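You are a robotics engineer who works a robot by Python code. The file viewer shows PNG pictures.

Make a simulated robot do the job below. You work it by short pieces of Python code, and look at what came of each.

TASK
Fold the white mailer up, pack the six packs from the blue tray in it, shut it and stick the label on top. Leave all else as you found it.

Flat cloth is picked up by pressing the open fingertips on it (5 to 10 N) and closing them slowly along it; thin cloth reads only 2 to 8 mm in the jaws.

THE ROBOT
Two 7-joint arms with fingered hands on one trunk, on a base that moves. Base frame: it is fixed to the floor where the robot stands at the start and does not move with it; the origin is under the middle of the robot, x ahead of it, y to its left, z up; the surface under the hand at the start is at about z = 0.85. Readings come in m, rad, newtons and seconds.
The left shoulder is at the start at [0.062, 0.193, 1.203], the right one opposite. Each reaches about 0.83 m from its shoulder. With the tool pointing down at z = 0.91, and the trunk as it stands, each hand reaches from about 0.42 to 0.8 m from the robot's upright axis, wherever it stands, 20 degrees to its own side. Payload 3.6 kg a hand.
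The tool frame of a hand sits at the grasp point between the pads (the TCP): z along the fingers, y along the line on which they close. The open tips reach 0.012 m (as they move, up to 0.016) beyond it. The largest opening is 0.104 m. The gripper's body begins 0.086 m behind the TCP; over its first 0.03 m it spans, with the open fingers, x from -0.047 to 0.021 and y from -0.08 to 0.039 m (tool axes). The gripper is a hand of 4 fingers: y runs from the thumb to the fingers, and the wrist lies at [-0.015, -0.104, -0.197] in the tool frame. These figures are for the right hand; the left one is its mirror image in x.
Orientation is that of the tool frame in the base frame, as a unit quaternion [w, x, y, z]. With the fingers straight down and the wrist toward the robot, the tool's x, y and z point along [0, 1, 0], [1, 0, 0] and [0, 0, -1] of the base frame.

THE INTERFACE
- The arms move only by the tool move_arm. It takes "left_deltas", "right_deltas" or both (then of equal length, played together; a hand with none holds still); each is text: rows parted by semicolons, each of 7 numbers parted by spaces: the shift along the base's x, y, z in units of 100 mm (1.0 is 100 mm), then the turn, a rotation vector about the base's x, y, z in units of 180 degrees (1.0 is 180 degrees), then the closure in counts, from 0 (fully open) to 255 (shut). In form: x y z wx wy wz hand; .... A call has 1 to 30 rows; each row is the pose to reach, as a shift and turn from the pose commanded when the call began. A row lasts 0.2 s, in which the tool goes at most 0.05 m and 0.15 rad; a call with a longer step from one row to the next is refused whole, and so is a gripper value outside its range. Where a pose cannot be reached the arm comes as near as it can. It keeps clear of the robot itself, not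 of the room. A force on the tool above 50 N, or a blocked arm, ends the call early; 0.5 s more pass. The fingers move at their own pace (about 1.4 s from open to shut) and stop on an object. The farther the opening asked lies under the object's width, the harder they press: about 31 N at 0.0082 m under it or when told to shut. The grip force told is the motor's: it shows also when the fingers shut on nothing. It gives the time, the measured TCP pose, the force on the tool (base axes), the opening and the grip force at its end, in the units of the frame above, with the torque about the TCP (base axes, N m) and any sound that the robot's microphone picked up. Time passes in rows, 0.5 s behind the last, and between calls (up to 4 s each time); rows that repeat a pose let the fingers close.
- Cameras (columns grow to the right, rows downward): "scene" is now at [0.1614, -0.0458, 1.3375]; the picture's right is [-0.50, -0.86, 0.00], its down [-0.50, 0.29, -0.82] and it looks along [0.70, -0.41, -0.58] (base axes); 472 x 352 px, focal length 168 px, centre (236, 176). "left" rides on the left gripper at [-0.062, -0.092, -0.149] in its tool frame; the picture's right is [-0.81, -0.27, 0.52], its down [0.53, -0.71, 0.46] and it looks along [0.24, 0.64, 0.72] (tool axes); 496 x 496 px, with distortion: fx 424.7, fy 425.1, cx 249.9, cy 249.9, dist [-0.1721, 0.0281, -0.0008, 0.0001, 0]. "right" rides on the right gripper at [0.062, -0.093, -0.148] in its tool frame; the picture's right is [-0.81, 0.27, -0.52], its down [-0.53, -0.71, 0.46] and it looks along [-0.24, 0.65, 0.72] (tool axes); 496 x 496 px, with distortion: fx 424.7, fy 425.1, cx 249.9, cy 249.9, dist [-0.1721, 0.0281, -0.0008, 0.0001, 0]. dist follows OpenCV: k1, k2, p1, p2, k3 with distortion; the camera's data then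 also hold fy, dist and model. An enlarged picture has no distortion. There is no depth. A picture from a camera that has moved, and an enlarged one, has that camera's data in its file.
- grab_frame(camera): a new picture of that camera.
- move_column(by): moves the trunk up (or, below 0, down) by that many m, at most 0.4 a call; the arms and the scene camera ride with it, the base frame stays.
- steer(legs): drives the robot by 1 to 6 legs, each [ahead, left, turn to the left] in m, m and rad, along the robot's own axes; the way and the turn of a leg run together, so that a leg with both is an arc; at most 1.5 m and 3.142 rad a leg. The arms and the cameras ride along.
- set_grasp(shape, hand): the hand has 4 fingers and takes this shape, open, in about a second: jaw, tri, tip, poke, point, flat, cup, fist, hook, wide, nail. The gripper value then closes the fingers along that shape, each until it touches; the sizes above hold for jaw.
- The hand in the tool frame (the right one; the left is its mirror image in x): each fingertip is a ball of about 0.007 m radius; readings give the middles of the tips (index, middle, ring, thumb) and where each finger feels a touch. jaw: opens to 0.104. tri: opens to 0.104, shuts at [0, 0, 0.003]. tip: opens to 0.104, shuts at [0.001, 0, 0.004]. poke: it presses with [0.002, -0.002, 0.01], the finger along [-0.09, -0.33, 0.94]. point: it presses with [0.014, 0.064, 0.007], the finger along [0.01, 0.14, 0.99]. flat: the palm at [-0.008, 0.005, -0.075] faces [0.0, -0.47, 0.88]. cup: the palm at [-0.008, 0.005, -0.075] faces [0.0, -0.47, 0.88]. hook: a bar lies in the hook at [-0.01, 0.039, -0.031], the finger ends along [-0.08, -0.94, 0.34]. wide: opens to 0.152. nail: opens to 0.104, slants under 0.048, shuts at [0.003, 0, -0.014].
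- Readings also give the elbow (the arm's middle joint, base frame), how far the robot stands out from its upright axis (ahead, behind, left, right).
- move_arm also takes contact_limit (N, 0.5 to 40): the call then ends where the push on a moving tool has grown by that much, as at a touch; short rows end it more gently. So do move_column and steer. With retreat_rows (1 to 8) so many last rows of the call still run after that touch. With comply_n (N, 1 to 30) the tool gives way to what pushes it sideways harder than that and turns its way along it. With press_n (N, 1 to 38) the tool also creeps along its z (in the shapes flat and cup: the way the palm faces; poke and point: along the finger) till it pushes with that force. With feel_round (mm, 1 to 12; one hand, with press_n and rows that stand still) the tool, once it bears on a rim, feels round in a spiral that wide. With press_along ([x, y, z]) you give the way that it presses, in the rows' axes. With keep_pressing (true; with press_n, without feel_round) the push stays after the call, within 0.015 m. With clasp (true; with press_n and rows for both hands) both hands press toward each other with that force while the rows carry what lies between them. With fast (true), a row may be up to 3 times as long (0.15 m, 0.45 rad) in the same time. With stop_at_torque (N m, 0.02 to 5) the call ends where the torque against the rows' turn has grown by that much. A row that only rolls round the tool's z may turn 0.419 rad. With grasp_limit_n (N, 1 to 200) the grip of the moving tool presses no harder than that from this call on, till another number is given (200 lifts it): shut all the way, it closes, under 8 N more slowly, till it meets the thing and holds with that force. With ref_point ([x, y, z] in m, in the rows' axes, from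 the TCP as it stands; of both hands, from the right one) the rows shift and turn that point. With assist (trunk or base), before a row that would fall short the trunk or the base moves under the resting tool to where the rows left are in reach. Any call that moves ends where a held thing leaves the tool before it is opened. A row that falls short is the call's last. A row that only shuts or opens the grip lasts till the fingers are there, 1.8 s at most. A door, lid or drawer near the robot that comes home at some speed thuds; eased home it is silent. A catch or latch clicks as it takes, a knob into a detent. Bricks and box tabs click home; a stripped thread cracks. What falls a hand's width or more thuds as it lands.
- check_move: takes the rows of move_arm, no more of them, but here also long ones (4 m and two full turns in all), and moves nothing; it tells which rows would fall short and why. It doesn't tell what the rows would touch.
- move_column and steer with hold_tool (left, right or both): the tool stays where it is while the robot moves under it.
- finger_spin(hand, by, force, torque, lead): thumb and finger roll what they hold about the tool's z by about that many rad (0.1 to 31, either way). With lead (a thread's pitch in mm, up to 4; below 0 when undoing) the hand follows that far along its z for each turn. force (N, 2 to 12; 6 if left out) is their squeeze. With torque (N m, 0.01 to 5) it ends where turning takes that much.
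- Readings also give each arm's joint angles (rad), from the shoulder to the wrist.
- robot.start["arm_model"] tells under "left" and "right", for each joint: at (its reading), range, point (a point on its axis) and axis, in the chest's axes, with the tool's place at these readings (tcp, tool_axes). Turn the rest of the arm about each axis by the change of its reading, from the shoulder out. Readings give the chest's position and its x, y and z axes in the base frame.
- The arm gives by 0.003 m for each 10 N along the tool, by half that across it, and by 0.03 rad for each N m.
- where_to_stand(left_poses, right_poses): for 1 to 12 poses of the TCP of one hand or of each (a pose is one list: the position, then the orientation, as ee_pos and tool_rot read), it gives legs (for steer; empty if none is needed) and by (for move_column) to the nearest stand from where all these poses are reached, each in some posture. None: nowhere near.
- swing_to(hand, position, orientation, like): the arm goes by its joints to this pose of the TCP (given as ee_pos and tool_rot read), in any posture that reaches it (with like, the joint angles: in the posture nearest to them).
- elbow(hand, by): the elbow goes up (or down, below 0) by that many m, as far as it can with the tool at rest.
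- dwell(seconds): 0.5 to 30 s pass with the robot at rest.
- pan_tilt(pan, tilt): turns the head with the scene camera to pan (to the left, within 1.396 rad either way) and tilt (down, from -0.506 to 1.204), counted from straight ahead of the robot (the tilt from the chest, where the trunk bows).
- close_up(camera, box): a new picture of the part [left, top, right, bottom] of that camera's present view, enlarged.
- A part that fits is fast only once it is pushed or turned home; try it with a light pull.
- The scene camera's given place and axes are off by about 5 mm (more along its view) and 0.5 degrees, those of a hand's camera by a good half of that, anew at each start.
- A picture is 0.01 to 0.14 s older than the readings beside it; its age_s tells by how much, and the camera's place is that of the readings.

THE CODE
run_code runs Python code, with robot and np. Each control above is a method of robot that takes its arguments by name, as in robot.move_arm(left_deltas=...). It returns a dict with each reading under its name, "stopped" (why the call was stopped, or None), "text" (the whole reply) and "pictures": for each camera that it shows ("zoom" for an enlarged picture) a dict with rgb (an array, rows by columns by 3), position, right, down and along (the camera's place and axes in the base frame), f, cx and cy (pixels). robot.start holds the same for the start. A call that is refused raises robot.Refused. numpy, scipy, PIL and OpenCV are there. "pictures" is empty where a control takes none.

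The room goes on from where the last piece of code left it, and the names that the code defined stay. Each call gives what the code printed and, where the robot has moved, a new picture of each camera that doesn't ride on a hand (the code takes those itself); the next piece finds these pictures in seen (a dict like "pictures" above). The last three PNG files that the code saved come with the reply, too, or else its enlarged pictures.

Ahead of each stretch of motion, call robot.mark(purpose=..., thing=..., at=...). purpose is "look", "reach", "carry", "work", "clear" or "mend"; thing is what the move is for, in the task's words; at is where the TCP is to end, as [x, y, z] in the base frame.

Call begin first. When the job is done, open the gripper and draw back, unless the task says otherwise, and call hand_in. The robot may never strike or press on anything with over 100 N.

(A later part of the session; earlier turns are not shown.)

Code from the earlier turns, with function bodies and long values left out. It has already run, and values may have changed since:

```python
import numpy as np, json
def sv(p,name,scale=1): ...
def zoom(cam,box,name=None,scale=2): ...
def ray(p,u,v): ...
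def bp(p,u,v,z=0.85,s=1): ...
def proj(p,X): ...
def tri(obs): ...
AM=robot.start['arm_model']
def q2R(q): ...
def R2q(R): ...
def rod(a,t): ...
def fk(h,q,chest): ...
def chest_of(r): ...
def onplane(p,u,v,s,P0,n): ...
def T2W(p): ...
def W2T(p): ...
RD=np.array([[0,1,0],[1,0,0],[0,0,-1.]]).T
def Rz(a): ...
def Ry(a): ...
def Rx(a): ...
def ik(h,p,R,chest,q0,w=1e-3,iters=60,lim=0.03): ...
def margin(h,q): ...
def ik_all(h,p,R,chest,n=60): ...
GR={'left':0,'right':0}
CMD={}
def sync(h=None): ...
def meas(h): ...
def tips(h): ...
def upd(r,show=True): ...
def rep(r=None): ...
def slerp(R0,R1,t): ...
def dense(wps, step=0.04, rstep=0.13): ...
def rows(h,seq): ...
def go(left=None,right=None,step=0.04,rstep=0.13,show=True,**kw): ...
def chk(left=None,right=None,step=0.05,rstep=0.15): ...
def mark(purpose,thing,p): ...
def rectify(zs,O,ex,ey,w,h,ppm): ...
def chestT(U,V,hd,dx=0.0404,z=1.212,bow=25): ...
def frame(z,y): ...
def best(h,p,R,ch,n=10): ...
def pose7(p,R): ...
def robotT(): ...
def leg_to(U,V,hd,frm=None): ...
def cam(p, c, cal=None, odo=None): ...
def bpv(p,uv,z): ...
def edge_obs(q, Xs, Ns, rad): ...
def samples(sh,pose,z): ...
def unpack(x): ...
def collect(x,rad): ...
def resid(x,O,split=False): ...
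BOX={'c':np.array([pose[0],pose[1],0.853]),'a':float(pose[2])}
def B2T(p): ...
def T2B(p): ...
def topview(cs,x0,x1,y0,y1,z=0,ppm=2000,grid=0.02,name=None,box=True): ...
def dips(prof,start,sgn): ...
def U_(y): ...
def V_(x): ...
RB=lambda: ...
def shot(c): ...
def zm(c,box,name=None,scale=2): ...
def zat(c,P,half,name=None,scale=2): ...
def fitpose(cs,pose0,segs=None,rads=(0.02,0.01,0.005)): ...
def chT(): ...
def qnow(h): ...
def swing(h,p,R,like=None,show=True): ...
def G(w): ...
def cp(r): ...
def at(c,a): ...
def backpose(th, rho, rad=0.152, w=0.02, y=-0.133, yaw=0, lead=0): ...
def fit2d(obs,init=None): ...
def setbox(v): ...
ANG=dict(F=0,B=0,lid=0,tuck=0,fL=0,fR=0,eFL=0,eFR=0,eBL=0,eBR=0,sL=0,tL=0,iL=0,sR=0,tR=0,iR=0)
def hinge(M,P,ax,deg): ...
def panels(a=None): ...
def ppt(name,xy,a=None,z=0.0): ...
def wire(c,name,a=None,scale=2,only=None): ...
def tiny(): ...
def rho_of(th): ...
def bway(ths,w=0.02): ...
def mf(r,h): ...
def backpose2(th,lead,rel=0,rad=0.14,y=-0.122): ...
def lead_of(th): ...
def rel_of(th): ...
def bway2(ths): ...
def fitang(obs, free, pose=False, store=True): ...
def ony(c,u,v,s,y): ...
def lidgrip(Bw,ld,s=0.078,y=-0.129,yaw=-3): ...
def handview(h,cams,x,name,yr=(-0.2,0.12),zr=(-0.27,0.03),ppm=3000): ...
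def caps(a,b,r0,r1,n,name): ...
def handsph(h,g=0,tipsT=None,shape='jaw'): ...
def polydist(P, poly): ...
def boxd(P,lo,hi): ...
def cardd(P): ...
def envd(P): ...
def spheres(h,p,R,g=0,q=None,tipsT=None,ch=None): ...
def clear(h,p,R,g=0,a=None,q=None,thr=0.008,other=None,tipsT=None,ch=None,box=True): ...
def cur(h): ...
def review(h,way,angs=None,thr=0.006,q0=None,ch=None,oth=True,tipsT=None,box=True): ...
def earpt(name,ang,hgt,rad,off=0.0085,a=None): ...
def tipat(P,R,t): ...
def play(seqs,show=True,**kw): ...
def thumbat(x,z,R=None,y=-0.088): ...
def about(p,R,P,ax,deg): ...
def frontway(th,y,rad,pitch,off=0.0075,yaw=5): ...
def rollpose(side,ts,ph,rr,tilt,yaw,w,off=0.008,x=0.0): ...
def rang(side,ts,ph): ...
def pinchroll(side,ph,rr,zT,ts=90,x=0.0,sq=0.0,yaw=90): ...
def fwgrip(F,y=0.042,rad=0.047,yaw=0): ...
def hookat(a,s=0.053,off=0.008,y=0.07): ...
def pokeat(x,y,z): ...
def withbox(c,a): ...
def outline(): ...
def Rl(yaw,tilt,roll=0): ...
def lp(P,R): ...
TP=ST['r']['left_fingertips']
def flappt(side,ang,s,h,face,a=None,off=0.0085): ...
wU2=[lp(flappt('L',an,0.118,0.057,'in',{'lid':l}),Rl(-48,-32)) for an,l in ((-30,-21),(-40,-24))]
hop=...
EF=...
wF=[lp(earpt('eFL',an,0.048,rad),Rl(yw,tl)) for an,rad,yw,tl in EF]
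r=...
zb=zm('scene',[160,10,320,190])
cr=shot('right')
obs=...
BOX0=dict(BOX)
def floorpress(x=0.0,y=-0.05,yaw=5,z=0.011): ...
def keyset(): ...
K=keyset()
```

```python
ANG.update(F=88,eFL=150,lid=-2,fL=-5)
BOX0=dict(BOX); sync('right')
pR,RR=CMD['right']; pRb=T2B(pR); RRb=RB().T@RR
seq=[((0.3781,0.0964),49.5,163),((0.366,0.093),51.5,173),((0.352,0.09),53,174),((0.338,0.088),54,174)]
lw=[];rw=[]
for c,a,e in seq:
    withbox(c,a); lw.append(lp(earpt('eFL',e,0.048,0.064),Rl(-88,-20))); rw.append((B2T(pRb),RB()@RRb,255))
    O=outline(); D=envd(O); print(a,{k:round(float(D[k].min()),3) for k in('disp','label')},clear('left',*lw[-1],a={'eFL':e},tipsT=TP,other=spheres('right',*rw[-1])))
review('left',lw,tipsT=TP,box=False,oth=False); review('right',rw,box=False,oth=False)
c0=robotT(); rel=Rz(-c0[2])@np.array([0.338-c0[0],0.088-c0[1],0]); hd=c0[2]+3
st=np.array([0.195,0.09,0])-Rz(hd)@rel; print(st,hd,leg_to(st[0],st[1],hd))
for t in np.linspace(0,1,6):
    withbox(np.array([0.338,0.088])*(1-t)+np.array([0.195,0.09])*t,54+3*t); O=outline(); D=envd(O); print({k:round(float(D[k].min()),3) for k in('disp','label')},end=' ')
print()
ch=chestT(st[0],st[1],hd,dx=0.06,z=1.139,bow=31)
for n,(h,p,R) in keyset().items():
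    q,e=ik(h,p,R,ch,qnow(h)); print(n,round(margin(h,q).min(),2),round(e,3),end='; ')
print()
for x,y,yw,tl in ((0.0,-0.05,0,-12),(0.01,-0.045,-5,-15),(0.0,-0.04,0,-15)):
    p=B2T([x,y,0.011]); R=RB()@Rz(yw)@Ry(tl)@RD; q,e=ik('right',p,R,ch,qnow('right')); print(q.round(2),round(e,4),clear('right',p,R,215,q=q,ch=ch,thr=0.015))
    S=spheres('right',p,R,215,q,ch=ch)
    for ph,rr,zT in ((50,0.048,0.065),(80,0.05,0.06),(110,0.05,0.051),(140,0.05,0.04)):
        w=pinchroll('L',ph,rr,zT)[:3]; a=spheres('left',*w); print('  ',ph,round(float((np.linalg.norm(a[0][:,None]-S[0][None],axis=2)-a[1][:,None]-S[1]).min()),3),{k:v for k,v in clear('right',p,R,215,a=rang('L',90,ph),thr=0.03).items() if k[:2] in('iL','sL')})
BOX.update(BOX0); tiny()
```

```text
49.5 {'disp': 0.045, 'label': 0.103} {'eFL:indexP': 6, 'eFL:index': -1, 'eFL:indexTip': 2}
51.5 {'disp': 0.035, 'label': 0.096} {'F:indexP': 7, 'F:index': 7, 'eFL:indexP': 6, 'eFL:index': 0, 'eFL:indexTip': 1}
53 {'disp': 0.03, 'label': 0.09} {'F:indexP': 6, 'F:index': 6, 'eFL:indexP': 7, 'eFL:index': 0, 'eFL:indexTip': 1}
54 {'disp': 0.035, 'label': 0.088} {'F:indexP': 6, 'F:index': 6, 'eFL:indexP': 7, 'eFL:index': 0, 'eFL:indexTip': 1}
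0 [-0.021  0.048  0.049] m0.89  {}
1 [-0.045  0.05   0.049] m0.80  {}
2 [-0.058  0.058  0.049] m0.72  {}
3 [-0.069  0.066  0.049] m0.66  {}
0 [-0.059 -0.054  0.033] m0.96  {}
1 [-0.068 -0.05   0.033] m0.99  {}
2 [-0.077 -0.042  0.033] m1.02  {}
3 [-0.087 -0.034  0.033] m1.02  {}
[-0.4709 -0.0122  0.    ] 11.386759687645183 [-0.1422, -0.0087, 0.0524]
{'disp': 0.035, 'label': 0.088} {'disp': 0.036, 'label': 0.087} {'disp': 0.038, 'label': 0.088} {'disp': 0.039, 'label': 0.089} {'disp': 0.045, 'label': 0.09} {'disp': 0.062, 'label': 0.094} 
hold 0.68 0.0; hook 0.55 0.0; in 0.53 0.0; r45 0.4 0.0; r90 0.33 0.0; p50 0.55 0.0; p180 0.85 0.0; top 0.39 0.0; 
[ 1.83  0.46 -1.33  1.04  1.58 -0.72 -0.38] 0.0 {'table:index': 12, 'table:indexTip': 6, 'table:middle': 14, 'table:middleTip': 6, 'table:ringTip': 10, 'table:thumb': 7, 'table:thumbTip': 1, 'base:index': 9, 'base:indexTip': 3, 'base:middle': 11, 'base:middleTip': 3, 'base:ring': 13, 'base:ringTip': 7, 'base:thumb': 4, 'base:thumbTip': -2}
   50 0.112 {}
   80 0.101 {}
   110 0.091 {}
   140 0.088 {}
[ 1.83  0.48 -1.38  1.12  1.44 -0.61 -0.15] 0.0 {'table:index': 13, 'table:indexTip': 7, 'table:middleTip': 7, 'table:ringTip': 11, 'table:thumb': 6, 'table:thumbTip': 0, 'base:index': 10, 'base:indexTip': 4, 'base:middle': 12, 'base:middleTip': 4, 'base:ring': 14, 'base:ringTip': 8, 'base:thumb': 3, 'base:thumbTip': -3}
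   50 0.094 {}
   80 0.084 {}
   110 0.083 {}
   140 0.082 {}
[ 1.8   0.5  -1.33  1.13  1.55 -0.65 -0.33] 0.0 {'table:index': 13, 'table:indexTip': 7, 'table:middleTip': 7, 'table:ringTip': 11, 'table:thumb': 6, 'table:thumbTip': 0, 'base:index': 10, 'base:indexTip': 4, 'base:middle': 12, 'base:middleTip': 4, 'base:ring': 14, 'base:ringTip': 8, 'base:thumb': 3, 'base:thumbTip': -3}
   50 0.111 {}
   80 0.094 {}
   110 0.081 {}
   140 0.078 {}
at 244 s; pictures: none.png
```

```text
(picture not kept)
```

```python
withbox((0.195,0.09),57); pend=B2T(pRb); BOX.update(BOX0)
mark('carry','white mailer',pend)
r=go(left=lw,right=rw,step=0.02,show=False); print(r['stopped'],r.get('left_touch'))
withbox((0.338,0.088),54)
zb=zm('scene',[140,40,320,220]); wire(zb,'b.png')
P=bp(zb,*proj(zb,ppt('iL',(.0815,.2952)))[0],0.853,1); print(P)
```

```text
None [[-0.0086, 0.009, -0.0148], None, None, None]
[0.1471 0.3274 0.853 ]
at 246 s; pictures: scene, b.png
```

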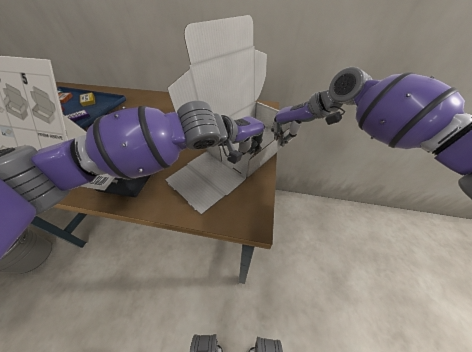

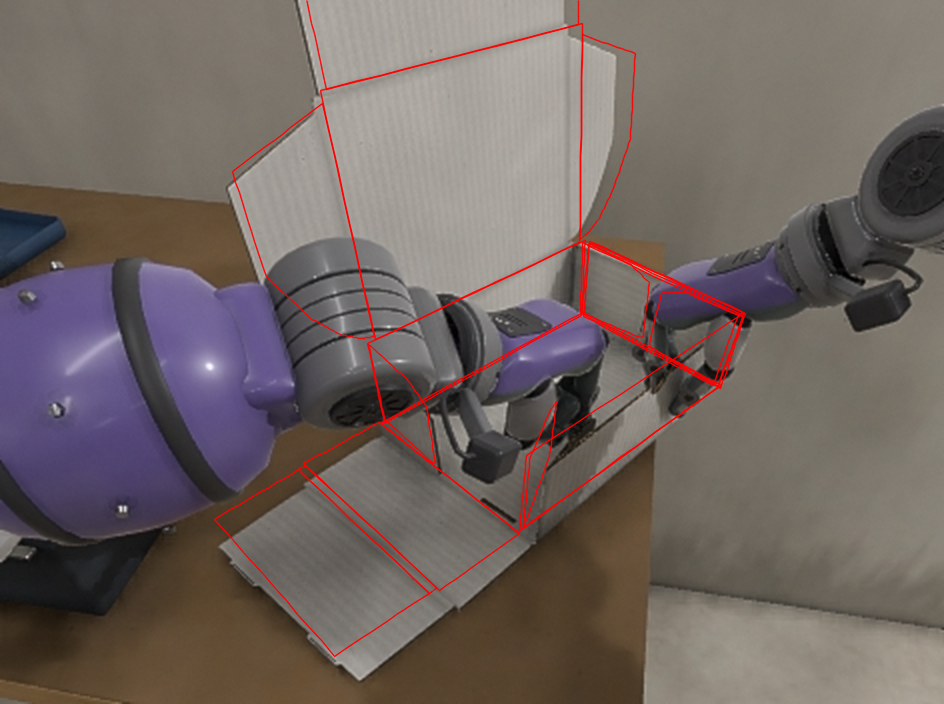

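```python
r=upd(robot.steer(legs=[[-0.14,0.002,0.03]]),False); print(r['stopped']); sync(); rep(); print(robotT())
withbox((0.195,0.09),59)
zb=zm('scene',[140,40,320,220]); wire(zb,'b.png'); cr=shot('right'); sv(cr,'a.png',1.5)
```

```text
None
  >> left_touch: [[-0.0092, 0.0095, -0.0138], -, -, -]
  >> right_touch: [[0.0066, -0.0001, 0.0051], [-0.0106, -0.0031, 0.0018], [-0.0263, -0.0055, -0.0023], [-0.0021, -0.0042, 0.0036]]
  >> stops so far: 1
t 247.8 stopped None
L p [0.1025 0.0681 0.9018] F [-1.   0.5  0.2] w 0.0 g 0.0 q [ 1.71  0.6  -1.31  1.87  0.72 -0.82  0.66] elb [-0.2   0.4   1.03]
R p [ 0.1773 -0.0043  0.887 ] F [ 0.5  0.3 -0.2] w 0.0001 g 31.6 q [ 1.85  0.66 -1.28  1.27  1.71 -1.   -0.59] elb [-0.07 -0.3   1.07]
[-0.468   0.0014  9.991 ]
at 248 s; pictures: scene, b.png, a.png
```

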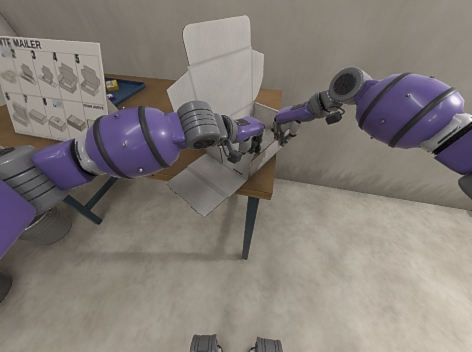

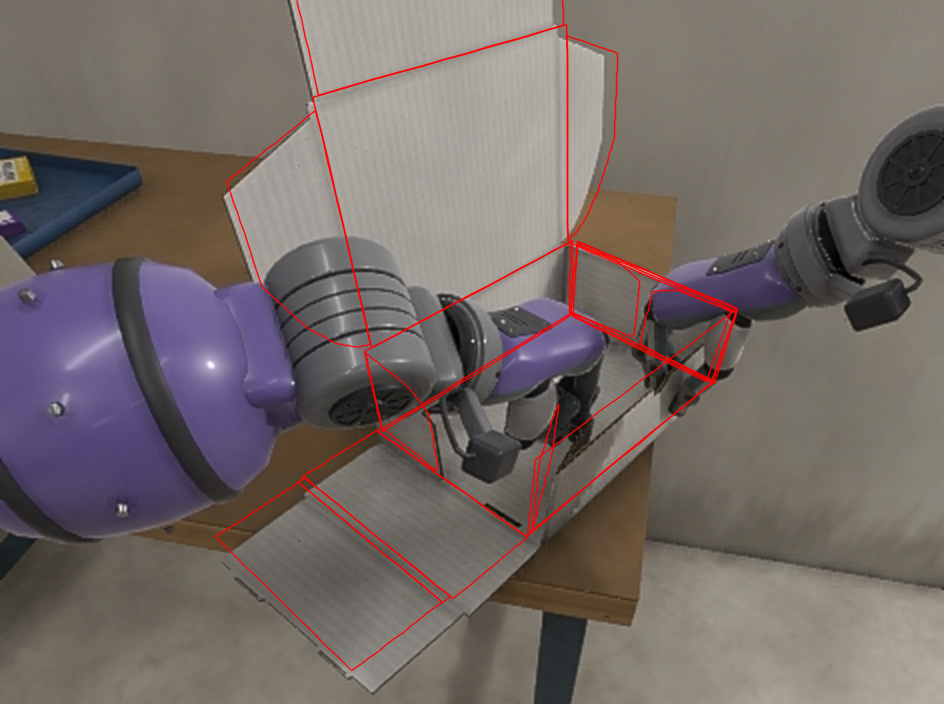

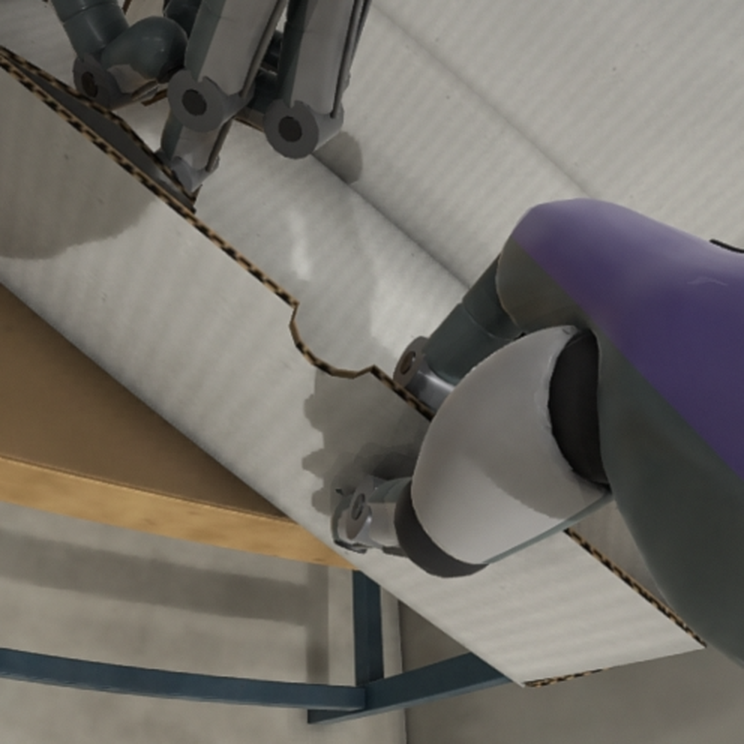

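```python
obs=[(zb,221,561,2,'iL',(.0815,.2952),0),(zb,371,691,2,'iL',(-.0815,.2952),0),(zb,467,615,2,'sL',(-.088,.2115),0),(zb,538,545,2,'F',(-.0867,.13),-0.003),(zb,565,245,2,'B',(.1652,-.13),0),
(cr,297,304,1.5,'F',(-.1652,.011),-0.0015),(cr,373,369,1.5,'F',(-.1652,-.011),-0.0015),(cr,526,684,1.5,'F',(-.0867,-.13),-0.003),
(zb,307,102,2,'lid',(.338,.1224),0),(zb,558,27,2,'lid',(.338,-.1224),0),(zb,223,198,2,'fL',(.305,.1916),0),(zb,604,55,2,'fR',(.305,-.1916),0),(zb,441,478,2,'eBL',(.091,.213),-0.0015)]
fitang(obs,['F','B','lid','eBL','fL'],pose=True)
print(T2B(tips('left')[0]),T2B(meas('right')[0]))
pR,RR=CMD['right']; pRb=T2B(pR)
Rf=RB()@Rz(-3)@Ry(-8)@RD; pf=B2T([0.0,-0.042,0.016])
rw=[(pR+[0,0,0.002],RR,195),(pR+[0,0,0.035],slerp(RR,Rf,0.1),185),(B2T([-0.083,-0.036,0.098]),slerp(RR,Rf,0.3),190),(B2T([-0.04,-0.04,0.1]),slerp(RR,Rf,0.6),210),(B2T([-0.008,-0.042,0.07]),slerp(RR,Rf,0.9),225),(pf+[0,0,0.015],Rf,230),(pf,Rf,230)]
P1=[(0,0,0.112,42,102,0.104,-0.04),(0,0,0.104,48,102,0.104,0.03),(0,0,0.058,48,102,0.104,0.03)]
pw=[rollpose('L',*a) for a in P1]; print(T2B(pw[0][0]))
Rh=pw[0][1]; l0,lR=CMD['left']
lw=[lp(earpt('eFL',148,0.05,0.068),Rl(-92,-20)),lp(earpt('eFL',120,0.058,0.07),Rl(-92,-20)),lp(B2T([-0.012,0.128,0.088]),Rl(-93,-21)),lp(B2T([-0.005,0.18,0.105]),Rl(-95,-25)),lp(B2T([0.0,0.25,0.105]),Rl(-98,-31)),lp(B2T([0.005,0.32,0.09]),Rl(-100,-37)),(pw[0][0],Rh,0)]
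q=review('left',lw,[{'eFL':a} for a in (148,120,88,88,88,88,88)],tipsT=TP,oth=False); ANG['eFL']=88
q=review('left',pw,q0=q,oth=False); print(q.round(2))
review('right',rw,oth=False)
for i in range(7):
    a=spheres('left',*lw[i][:2],tipsT=TP); b=spheres('right',*rw[i]); print(round(float((np.linalg.norm(a[0][:,None]-b[0][None],axis=2)-a[1][:,None]-b[1]).min()),3),end=' ')
tiny()
```

```text
{'F': 87.3, 'B': 84.3, 'lid': 0.6, 'eBL': 85.6, 'fL': -4.6} [187.4  90.9  62.4] res px [ 3.7  1.8  1.9  2.   4.5  2.7  1.4 13.7  1.4  4.5  1.7  0.3  2.6]
[-0.0618  0.0625  0.0462] [-0.089  -0.0352  0.034 ]
[-0.0011  0.3782  0.0005]
0 [-0.042  0.077  0.053] m0.61  {'eFL:index': -1, 'eFL:indexTip': 2}
1 [-0.021  0.103  0.062] m0.54  {'eFL:index': 0, 'eFL:indexTip': 2}
2 [-0.009  0.127  0.09 ] m0.46  {}
3 [-0.002  0.179  0.107] m0.30  {}
4 [0.002 0.249 0.107] m0.15  {}
5 [0.007 0.319 0.092] m0.09  {}
6 [-0.001  0.378  0.   ] m0.26  {}
0 [-0.001  0.378  0.   ] m0.26  {}
1 [-0.002  0.366 -0.074] m0.54  {}
2 [-0.002  0.32  -0.074] m0.56  {'iL:middleP': 3, 'iL:middle': -2, 'iL:ringP': 0, 'iL:ring': 2}
[ 1.22  1.33 -1.67  1.95  0.97  0.66 -0.08]
0 [-0.089 -0.035  0.036] m1.00  {}
1 [-0.089 -0.035  0.069] m0.96  {}
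2 [-0.083 -0.036  0.098] m0.95  {}
3 [-0.04 -0.04  0.1 ] m0.95  {}
4 [-0.008 -0.042  0.07 ] m0.86  {}
5 [-0.    -0.042  0.031] m0.83  {}
6 [-0.    -0.042  0.016] m0.83  {'base:thumbTip': 4}
0.061 0.09 0.118 0.17 0.218 0.274 0.343
at 248 s; pictures: none.png
```

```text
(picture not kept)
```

```python
P1=[(0,0,0.112,44,108,0.104,-0.025),(0,0,0.104,48,106,0.104,0.03),(0,0,0.06,48,104,0.104,0.03)]
pw=[rollpose('L',*a) for a in P1]; Rh=pw[0][1]
lw=[lp(earpt('eFL',148,0.05,0.068),Rl(-95,-20)),lp(earpt('eFL',120,0.058,0.07),Rl(-98,-20)),lp(B2T([-0.01,0.128,0.086]),Rl(-104,-22)),lp(B2T([-0.003,0.18,0.08]),Rl(-110,-27)),lp(B2T([0.0,0.25,0.055]),Rl(-114,-34)),lp(B2T([0.0,0.32,0.03]),Rl(-112,-40)),(pw[0][0],Rh,0)]
q=review('left',lw,[{'eFL':a} for a in (148,120,88,88,88,88,88)],tipsT=TP,oth=False)
q=qnow('left'); mm=[]
for p,R,g in lw: q,e=ik('left',p,R,chT(),q); mm.append(margin('left',q).min())
if min(mm)>0.25:
    mark('reach','white mailer',pw[0][0])
    r=go(left=lw,right=rw,step=0.045,rstep=0.14,show=False); print(r['stopped'],r.get('left_touch'),r.get('right_touch'))
    if not r.get('bad'):
        mark('work','white mailer',pf-[0,0,0.005])
        r=go(right=[(pf-[0,0,0.004],Rf,230)]*5,press_n=8,keep_pressing=True,show=False); sync('right')
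        mark('reach','white mailer',pw[-1][0])
        r=upd(robot.set_grasp(shape='jaw',hand='left'),True); GR['left']=0
        zb=zm('scene',[120,60,320,260]); wire(zb,'b.png'); cl=shot('left'); wire(cl,'a.png',scale=1.6)
```

```text
0 [-0.042  0.076  0.053] m0.63  {'eFL:index': -1, 'eFL:indexTip': 2}
1 [-0.021  0.102  0.062] m0.59  {'eFL:index': 0, 'eFL:indexTip': 2}
2 [-0.008  0.126  0.088] m0.57  {}
3 [-0.001  0.178  0.082] m0.48  {}
4 [0.002 0.248 0.057] m0.40  {}
5 [0.002 0.319 0.032] m0.03  {}
6 [ 0.004  0.377 -0.016] m0.05  {}
at 248 s; pictures: none, as the robot has not moved
```

```python
print(AM['left']['rg'].T.round(2))
q=qnow('left'); s=dense({'left':lw+pw[1:]},0.03,0.1)['left']
for p,R,g in s:
    q,e=ik('left',p,R,chT(),q); print(T2B(p).round(3),q.round(2),round(margin('left',q).min(),2))
chk(left=lw+pw[1:])
for p,R,g in pw: print([np.round(x,2).tolist() for x in ik_all('left',p,R,chT(),12)][:8])
```

```text
[[-1.15 -0.4  -2.57  0.03 -2.86 -2.01 -3.  ]
 [ 2.97  2.57  2.57  2.51  2.86  2.01  3.  ]]
[-0.042  0.076  0.053] [ 1.73  0.67 -1.31  1.88  0.78 -0.79  0.61] 0.63
[-0.032  0.089  0.057] [ 1.74  0.73 -1.32  1.91  0.86 -0.75  0.55] 0.61
[-0.021  0.102  0.062] [ 1.76  0.78 -1.33  1.92  0.94 -0.71  0.48] 0.59
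[-0.015  0.114  0.075] [ 1.79  0.84 -1.34  1.94  1.07 -0.66  0.36] 0.58
[-0.008  0.126  0.088] [ 1.83  0.9  -1.34  1.95  1.23 -0.62  0.21] 0.57
[-0.004  0.152  0.085] [ 1.79  1.   -1.35  2.    1.35 -0.52  0.05] 0.52
[-0.001  0.178  0.082] [ 1.76  1.1  -1.35  2.03  1.56 -0.45 -0.19] 0.48
[0.    0.202 0.074] [ 1.68  1.18 -1.33  2.07  1.72 -0.38 -0.4 ] 0.44
[0.001 0.225 0.065] [ 1.57  1.25 -1.27  2.1   1.96 -0.34 -0.69] 0.41
[0.002 0.248 0.057] [ 1.39  1.32 -1.14  2.11  2.25 -0.34 -1.04] 0.4
[0.002 0.272 0.049] [ 1.19  1.39 -1.01  2.15  2.51 -0.31 -1.34] 0.36
[0.002 0.295 0.04 ] [ 0.89  1.45 -0.79  2.17  2.83 -0.32 -1.71] 0.03
[0.002 0.319 0.032] [ 0.17  1.4  -0.11  2.18  2.83 -0.38 -1.78] 0.03
[0.003 0.338 0.016] [-0.08  1.32  0.1   2.17  2.83 -0.43 -1.86] 0.03
[ 0.003  0.357 -0.   ] [-0.21  1.23  0.19  2.15  2.81 -0.49 -1.92] 0.05
[ 0.004  0.377 -0.016] [-0.28  1.14  0.23  2.12  2.8  -0.56 -1.98] 0.07
[ 0.002  0.372 -0.045] [-0.14  1.06  0.06  2.03  2.79 -0.59 -2.06] 0.07
[ 0.001  0.366 -0.074] [-0.04  0.97 -0.05  1.93  2.77 -0.65 -2.12] 0.09
[ 0.     0.344 -0.074] [ 0.05  0.96 -0.12  1.93  2.75 -0.58 -2.09] 0.11
[-0.     0.322 -0.074] [ 0.14  0.94 -0.2   1.93  2.72 -0.51 -2.06] 0.14
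every row is in reach
left fingertips at the last pose, as now bent (base frame): [[0.281, -0.302, 0.778], [0.271, -0.261, 0.809], [0.281, -0.246, 0.811], [0.26, -0.273, 0.805]]
[[0.42, -0.04, 0.78, 2.12, -1.58, 1.77, 1.98], [-0.67, 2.54, -0.39, 2.12, -1.66, -1.56, 2.88], [0.32, 0.06, 0.7, 2.12, -1.51, 1.63, 1.98], [0.5, -0.12, 0.87, 2.12, 1.49, -1.9, -1.17], [2.23, 1.64, -2.54, 2.12, 0.51, 0.59, 0.4]]
[[0.15, 1.28, -0.46, 1.93, 0.31, 0.63, 0.45], [0.77, 1.41, -1.22, 1.93, -2.49, -0.73, -2.97], [0.5, -0.21, 0.91, 1.93, 1.43, -1.88, -1.43], [-0.03, 1.01, -0.08, 1.93, -0.29, 0.63, 0.96], [-0.96, 2.04, 0.17, 1.93, 1.21, 1.14, -0.2], [0.18, 0.16, 0.52, 1.93, -1.37, 1.36, 1.7], [0.78, 1.41, -1.23, 1.93, -2.49, -0.73, -2.97], [-0.03, 1.02, -0.09, 1.93, -0.26, 0.63, 0.93]]
[[-0.94, 2.47, -0.04, 1.93, 1.6, 1.48, -0.29], [0.16, 0.98, -0.24, 1.93, 2.82, -0.5, -2.14], [0.37, 1.2, -0.62, 1.93, -2.83, -0.5, -2.68], [0.97, 1.32, -1.35, 1.93, 0.77, 0.62, 0.09], [0.42, 1.22, -0.69, 1.93, -2.76, -0.51, -2.74], [0.96, 1.32, -1.34, 1.93, 0.77, 0.62, 0.09], [1.94, 1.2, -2.53, 1.93, 1.18, 0.89, -0.18], [0.14, 0.95, -0.2, 1.93, -0.41, 0.51, 1.07]]
at 248 s; pictures: scene
```

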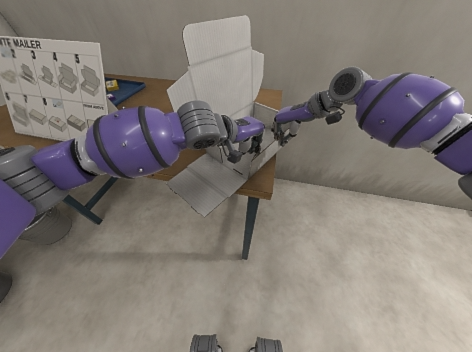

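```python
P2L=[(8,0,0.057,48,103,0.104),(22,0,0.055,48,102,0.104),(37,0,0.055,46,100,0.104),(52,0,0.055,44,98,0.104),(66,0,0.055,42,95,0.104),(79,0,0.055,39,92,0.104),(90,0,0.055,36,90,0.104)]
QQ=[(20,0.05,0.067),(35,0.048,0.066),(50,0.048,0.065),(65,0.049,0.063),(80,0.05,0.06),(95,0.05,0.056),(110,0.05,0.051),(122,0.05,0.046),(142,0.05,0.039),(159,0.05,0.033),(180,0.047,0.031)]
def sim(h,way,q0=None,ch=None,start=None):
    q=qnow(h) if q0 is None else q0; Q=[]
    if start is not None: old=(CMD[h],GR[h]); CMD[h]=start[:2]
    s=dense({h:way},0.025,0.08)[h]
    if start is not None: CMD[h],GR[h]=old
    for p,R,g in s:
        q,e=ik(h,p,R,ch or chT(),q); Q.append(np.r_[q,margin(h,q).min(),e])
    return np.array(Q)
for y4 in (-96,-100,-104,-108):
    P1=[(0,0,0.112,44,-y4,0.104,-0.025),(0,0,0.104,48,103,0.104,0.03),(0,0,0.06,48,103,0.104,0.03)]
    pw=[rollpose('L',*a) for a in P1]
    lw=[lp(earpt('eFL',148,0.05,0.068),Rl(-93,-20)),lp(earpt('eFL',120,0.058,0.07),Rl(-95,-20)),lp(B2T([-0.01,0.128,0.086]),Rl(y4*0.5-48,-22)),lp(B2T([0.0,0.18,0.075]),Rl(y4,-27)),lp(B2T([0.01,0.25,0.045]),Rl(y4,-34)),lp(B2T([0.01,0.32,0.022]),Rl(y4,-40)),(pw[0][0],pw[0][1],0)]
    Q=sim('left',lw+pw[1:]+[rollpose('L',*a) for a in P2L]+[pinchroll('L',*a)[:3] for a in QQ])
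    print(y4,'minm',Q[:,7].min().round(2),'q5 range',Q[:,4].min().round(2),Q[:,4].max().round(2),'maxstep',np.abs(np.diff(Q[:,:7],axis=0)).max().round(2),Q[-1].round(2))
tiny()
```

```text
-96 minm 0.12 q5 range -0.66 1.21 maxstep 0.64 [ 2.08  0.66 -1.64  1.79  1.21 -0.99  0.59  0.72  0.  ]
-100 minm 0.12 q5 range 0.51 1.11 maxstep 0.51 [ 1.39  0.39 -0.68  1.79  0.79 -1.58  0.2   0.42  0.  ]
-104 minm 0.03 q5 range 0.73 2.83 maxstep 1.36 [ 2.71  0.33 -2.54  1.79  1.58 -0.31  0.78  0.03  0.  ]
-108 minm 0.03 q5 range 0.73 2.83 maxstep 1.36 [ 2.71  0.33 -2.54  1.79  1.58 -0.31  0.78  0.03  0.  ]
at 248 s; pictures: none.png
```

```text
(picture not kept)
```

```python
y4=-100
P1=[(0,0,0.112,44,100,0.104,-0.025),(0,0,0.104,48,103,0.104,0.03),(0,0,0.06,48,103,0.104,0.03)]
pw=[rollpose('L',*a) for a in P1]
lw=[lp(earpt('eFL',148,0.05,0.068),Rl(-93,-20)),lp(earpt('eFL',120,0.058,0.07),Rl(-95,-20)),lp(B2T([-0.01,0.128,0.086]),Rl(-98,-22)),lp(B2T([0.0,0.18,0.075]),Rl(y4,-27)),lp(B2T([0.01,0.25,0.045]),Rl(y4,-34)),lp(B2T([0.01,0.32,0.022]),Rl(y4,-40)),(pw[0][0],pw[0][1],0)]
mark('reach','white mailer',pw[0][0])
r=go(left=lw,right=rw,step=0.04,rstep=0.14,show=False); print(r['stopped'],r.get('left_touch'),r.get('right_touch'))
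if not r.get('bad'):
    mark('work','white mailer',pf-[0,0,0.005])
    r=go(right=[(pf-[0,0,0.004],Rf,230)]*5,press_n=8,keep_pressing=True,show=False); sync('right')
    mark('reach','white mailer',pw[-1][0])
    r=upd(robot.set_grasp(shape='jaw',hand='left'),True); GR['left']=0
    zb=zm('scene',[120,60,320,260]); wire(zb,'b.png'); cl=shot('left'); wire(cl,'a.png',scale=1.6)
```

```text
>> left joints allow a turn about the tool's z of: [3.316, -0.873]
  >> right joints allow a turn about the tool's z of: [2.094, -0.524]
  >> stops so far: 1
  >> stopped in row 11 (right hand): the held thing left the tool; the commanded pose is now the measured one
t 251.3 stopped stopped in row 11 (right hand): the held thing left the tool; the commanded pose is now the measured one
L p [-0.1297  0.2586  0.8497] F [ 0.1  0.  -0.3] w 0.0 g 0.1 q [-0.43  1.31  0.24  2.25  0.39  0.31  0.49] elb [-0.52  0.5   1.06]
R p [0.2241 0.0729 0.8738] F [ 0.1 -0.1  0. ] w 0.0083 g 0.0 q [ 1.85  0.42 -1.31  1.04  1.55 -0.83 -0.37] elb [-0.06 -0.23  1.06]
stopped in row 11 (right hand): the held thing left the tool; the commanded pose is now the measured one None None
at 251 s; pictures: scene
```

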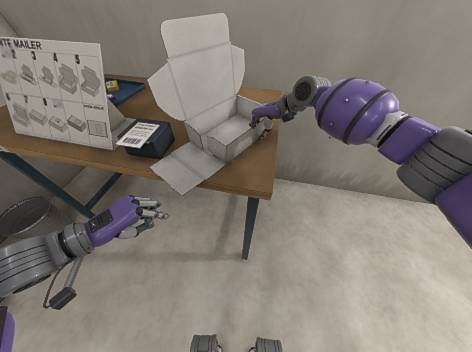

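```python
sync()
mark('work','white mailer',pf-[0,0,0.005])
r=go(right=[(pf-[0,0,0.003],Rf,230)]*5,press_n=8,keep_pressing=True,show=False); print(r['stopped']); sync('right')
mark('reach','white mailer',pw[-1][0])
r=upd(robot.set_grasp(shape='jaw',hand='left'),True); GR['left']=0
zb=zm('scene',[130,70,300,240]); wire(zb,'b.png'); cl=shot('left'); wire(cl,'a.png',scale=1.6)
```

```text
None
  >> right_still pressing with: 8
  >> right_touch: [-, -, -, [0.004, -0.0157, 0.0124]]
  >> stops so far: 1
t 253.7 stopped None
L p [-0.1311  0.2568  0.8503] F [-1.1 -0.2  0.7] w 0.0954 g 0.0 q [-0.43  1.3   0.24  2.25  0.39  0.31  0.49] elb [-0.52  0.49  1.06]
R p [0.2233 0.0712 0.8638] F [-0.3 -1.8  6.9] w 0.0102 g 0.1 q [ 1.83  0.42 -1.3   1.02  1.56 -0.82 -0.4 ] elb [-0.06 -0.23  1.05]
at 256 s; pictures: scene, b.png, a.png
```

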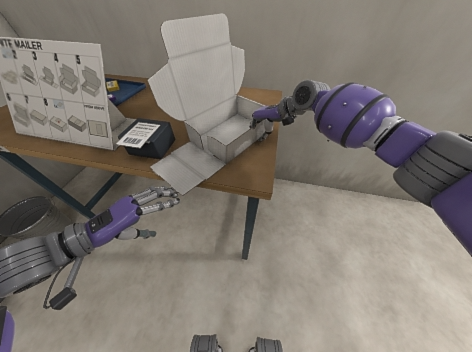

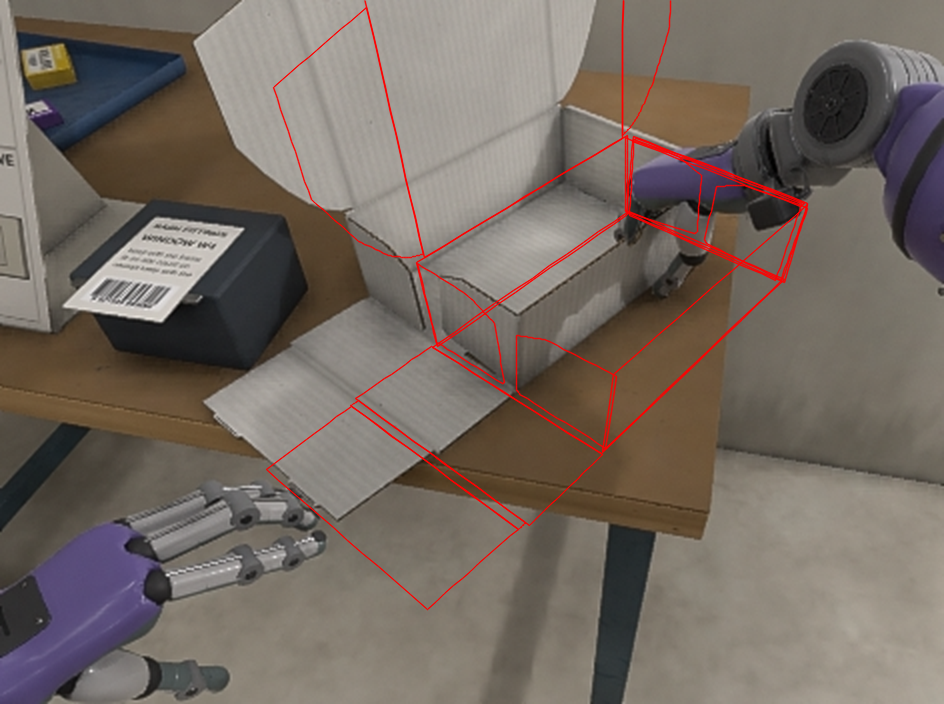

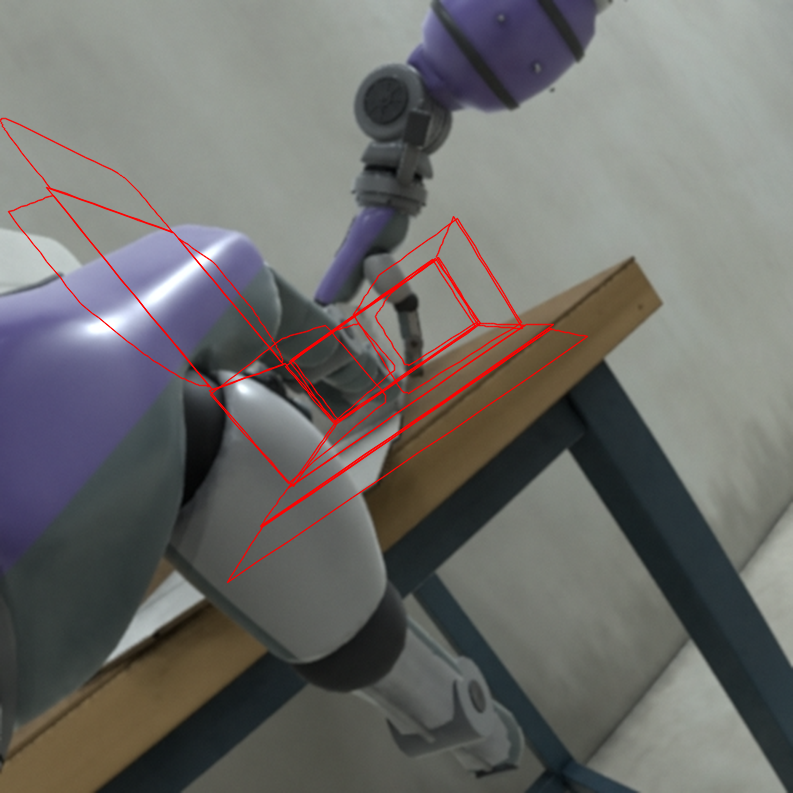

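```python
cr=shot('right'); sv(cr,'a.png',1.5)
obs=[(zb,204,402,2,'iL',(.0815,.2952),0),(zb,336,519,2,'iL',(-.0815,.2952),0),(zb,517,391,2,'F',(-.0867,.13),-0.003),(zb,517,316,2,'F',(-.1652,.13),-0.003),(zb,563,105,2,'B',(.1652,-.13),0),(zb,350,210,2,'B',(.1652,.13),0),
(zb,194,42,2,'fL',(.305,.1916),0),(zb,424,330,2,'eBL',(.091,.213),-0.0015),(zb,442,277,2,'eFL',(-.1475,.213),-0.0015)]
setbox([0.235,0.17,60])
fitang(obs,['F','B','lid','eBL','eFL'],pose=True)
print(T2B(tips('right')).round(4)); print(T2B(tips('left')).round(4))
wire(zb,'b.png')
for uv in ((141,203),(296,216),(254,336),(70,280)): print('disp',bp(zb,*uv,0.925,2).round(3))
for uv in ((251,369),(308,286),(116,350)): print('disp foot',bp(zb,*uv,0.85,2).round(3))
O=outline(); D=envd(O); print({k:round(float(D[k].min()),3) for k in('disp','label')})
zm('scene',[130,110,200,170],'c.png',1.6);
```

```text
{'F': 87.1, 'B': 82.7, 'lid': 0.8, 'eBL': 83.0, 'eFL': 93.7} [232.9 163.6  61. ] res px [1.7 1.2 1.2 2.1 0.4 3.5 2.2 0.3 0.9]
[[-0.0723 -0.0313  0.009 ]
 [-0.0726 -0.0477  0.0091]
 [-0.0741 -0.064   0.0132]
 [-0.098  -0.0356  0.0064]]
[[-0.1063  0.3234  0.0305]
 [-0.0911  0.32    0.0316]
 [-0.0729  0.3218  0.0311]
 [-0.0885  0.403  -0.0429]]
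disp [0.149 0.485 0.925]
disp [0.159 0.353 0.925]
disp [0.019 0.313 0.925]
disp [0.045 0.473 0.925]
disp foot [0.056 0.363 0.85 ]
disp foot [0.165 0.366 0.85 ]
disp foot [0.052 0.48  0.85 ]
{'disp': 0.0, 'label': 0.058}
at 259 s; pictures: a.png, b.png, c.png
```

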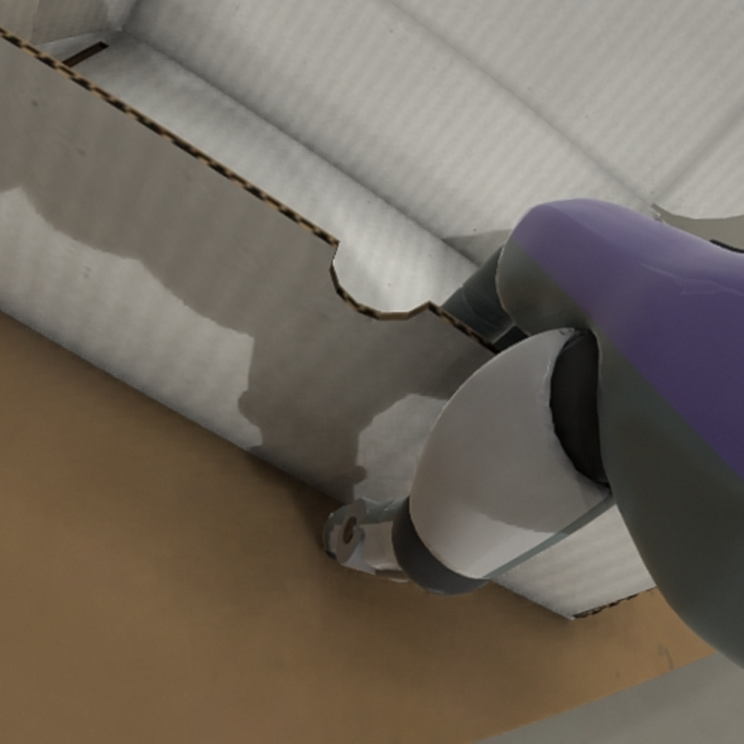

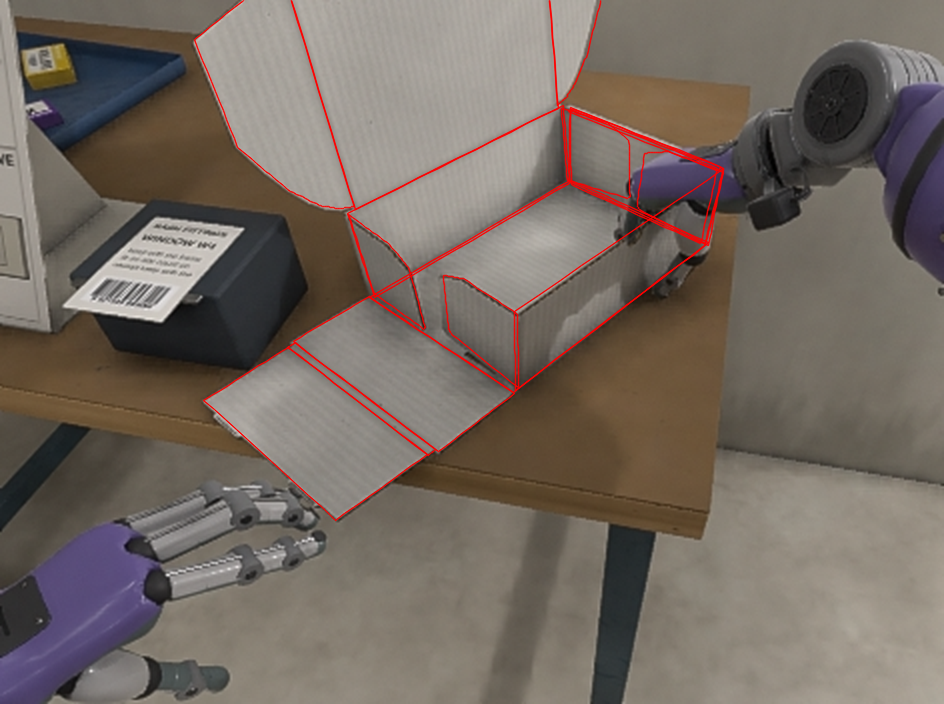

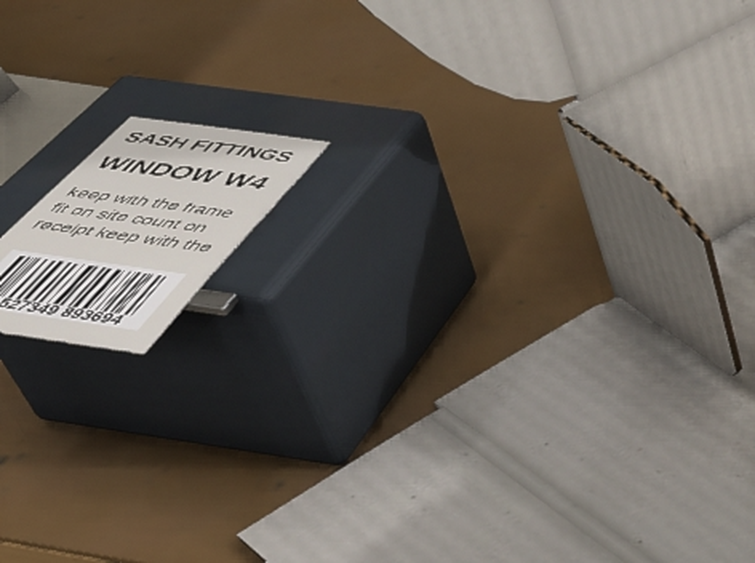

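```python
sync('right'); pR,RR=CMD['right']
Rg=RB()@Rz(18)@Ry(-3)@RD; pg=B2T([-0.0885,-0.037,0.022]); d=np.array([-0.043,-0.056,0])
rw=[(pR+[0,0,0.008],slerp(RR,Rg,0.3),222),(pg,Rg,222),(pg,Rg,255),(pg,Rg,255),(pg+d,Rg,255)]
Q=sim('right',rw); print(Q[:,7].min(),Q[:,8].max(),Q[:,3].min())
print(clear('right',pg,Rg,222))
if Q[:,8].max()<1e-3:
    mark('mend','white mailer',pg+d)
    r=go(right=rw,step=0.02,rstep=0.12)
    withbox((0.19,0.1076),61)
    zb=zm('scene',[130,70,300,240]); wire(zb,'b.png'); cr=shot('right'); sv(cr,'a.png',1.5)
```

```text
0.5409493934680694 5.447455137302643e-05 0.5758593934680694
{'F:index': 5, 'F:indexTip': 2, 'F:middleTip': 7, 'F:thumb': 7, 'F:thumbTip': 6}
  >> right_touch: [[0.0057, 0.0071, 0.0035], [-0.0052, 0.0017, 0.0052], -, [0.002, 0.0014, 0.0017]]
  >> right joints allow a turn about the tool's z of: [2.967, -0.524]
  >> stops so far: 1
t 263.3 stopped None
L p [-0.1313  0.257   0.8498] F [ 0.1 -0.1  0.2] w 0.0967 g 0.0 q [-0.42  1.3   0.23  2.24  0.39  0.31  0.48] elb [-0.52  0.49  1.06]
R p [0.1791 0.0114 0.8703] F [ 0.2 -0.8  0.5] w 0.0 g 30.8 q [ 1.81  0.54 -1.23  1.1   1.75 -1.1  -0.81] elb [-0.07 -0.26  1.06]
at 265 s; pictures: scene, b.png, a.png
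```

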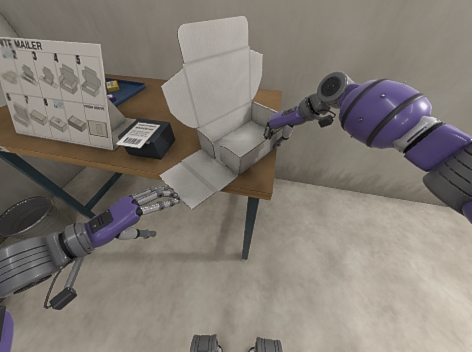

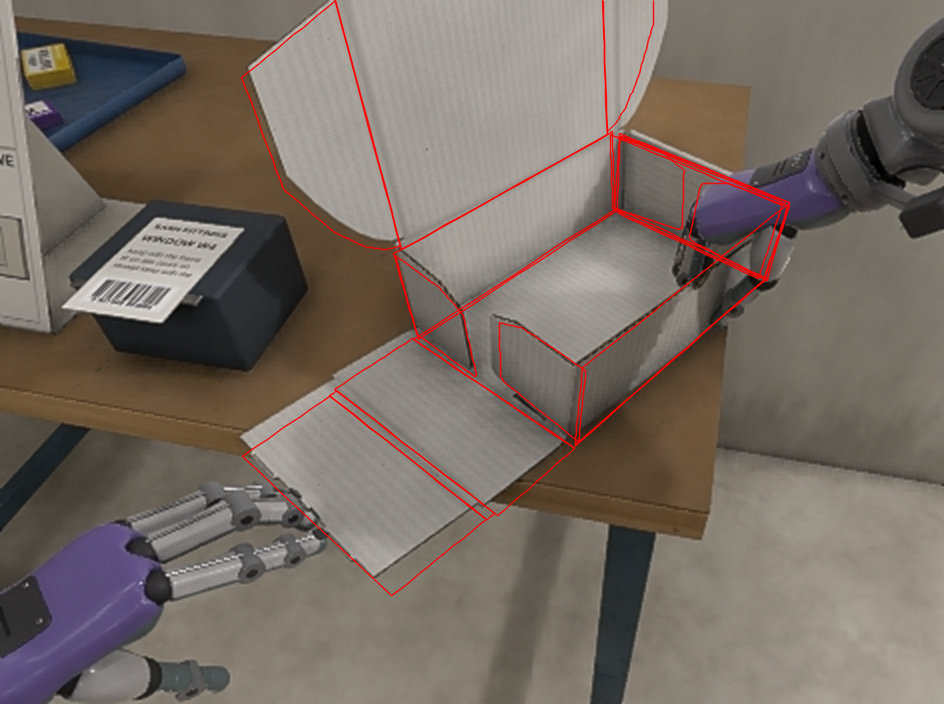

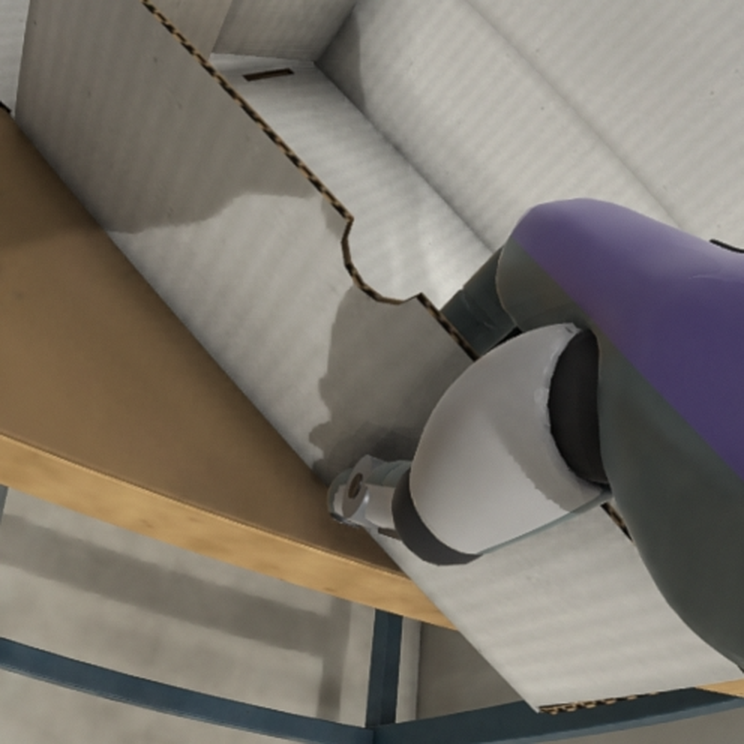

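```python
withbox((0.1945,0.109),58.5)
pR,RR=CMD['right']
Rf=RB()@Rz(12)@Ry(1)@RD; pf=B2T([-0.073,-0.042,0.015])
print(clear('right',pf-[0,0,0.004],Rf,20,thr=0.01), sim('right',[(pf,Rf,20)])[-1].round(2))
mark('work','white mailer',pf-[0,0,0.004])
r=go(right=[(pR,RR,20),(pf,Rf,20)],step=0.02,show=False); print(r['stopped'],r.get('right_touch'))
r=go(right=[(pf-[0,0,0.003],Rf,20)]*5,press_n=8,keep_pressing=True); sync('right')
zb=zm('scene',[130,70,300,240]); wire(zb,'b.png'); cr=shot('right'); sv(cr,'a.png',1.5)
```

```text
{'table:index': 9, 'table:indexTip': 2, 'table:middleTip': 2, 'table:ringTip': 6, 'base:index': 6, 'base:indexTip': -1, 'base:middle': 8, 'base:middleTip': -1, 'base:ring': 10, 'base:ringTip': 3, 'F:thenar': 0} [ 1.86  0.49 -1.3   1.09  1.63 -1.06 -0.58  0.89  0.  ]
None [None, [-0.0092, 0.0566, 0.0114], None, None]
  >> left_mean force: [0.02, -0.36, -0.27]
  >> right_mean force: [-2.76, -0.72, 8.87]
  >> right_still pressing with: 8
  >> right_touch: [-, [-0.0083, 0.0566, 0.012], -, -]
  >> right joints allow a turn about the tool's z of: [2.443, -0.524]
  >> stops so far: 1
t 269.8 stopped None
L p [-0.1331  0.2577  0.8496] F [0.1 0.3 1. ] w 0.0967 g 0.1 q [-0.42  1.3   0.23  2.24  0.39  0.31  0.48] elb [-0.52  0.5   1.06]
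R p [0.1923 0.0255 0.8652] F [-2.  -2.2  8.4] w 0.0957 g 0.1 q [ 1.84  0.49 -1.28  1.08  1.63 -1.04 -0.61] elb [-0.06 -0.25  1.06]
at 272 s; pictures: scene, b.png, a.png
```

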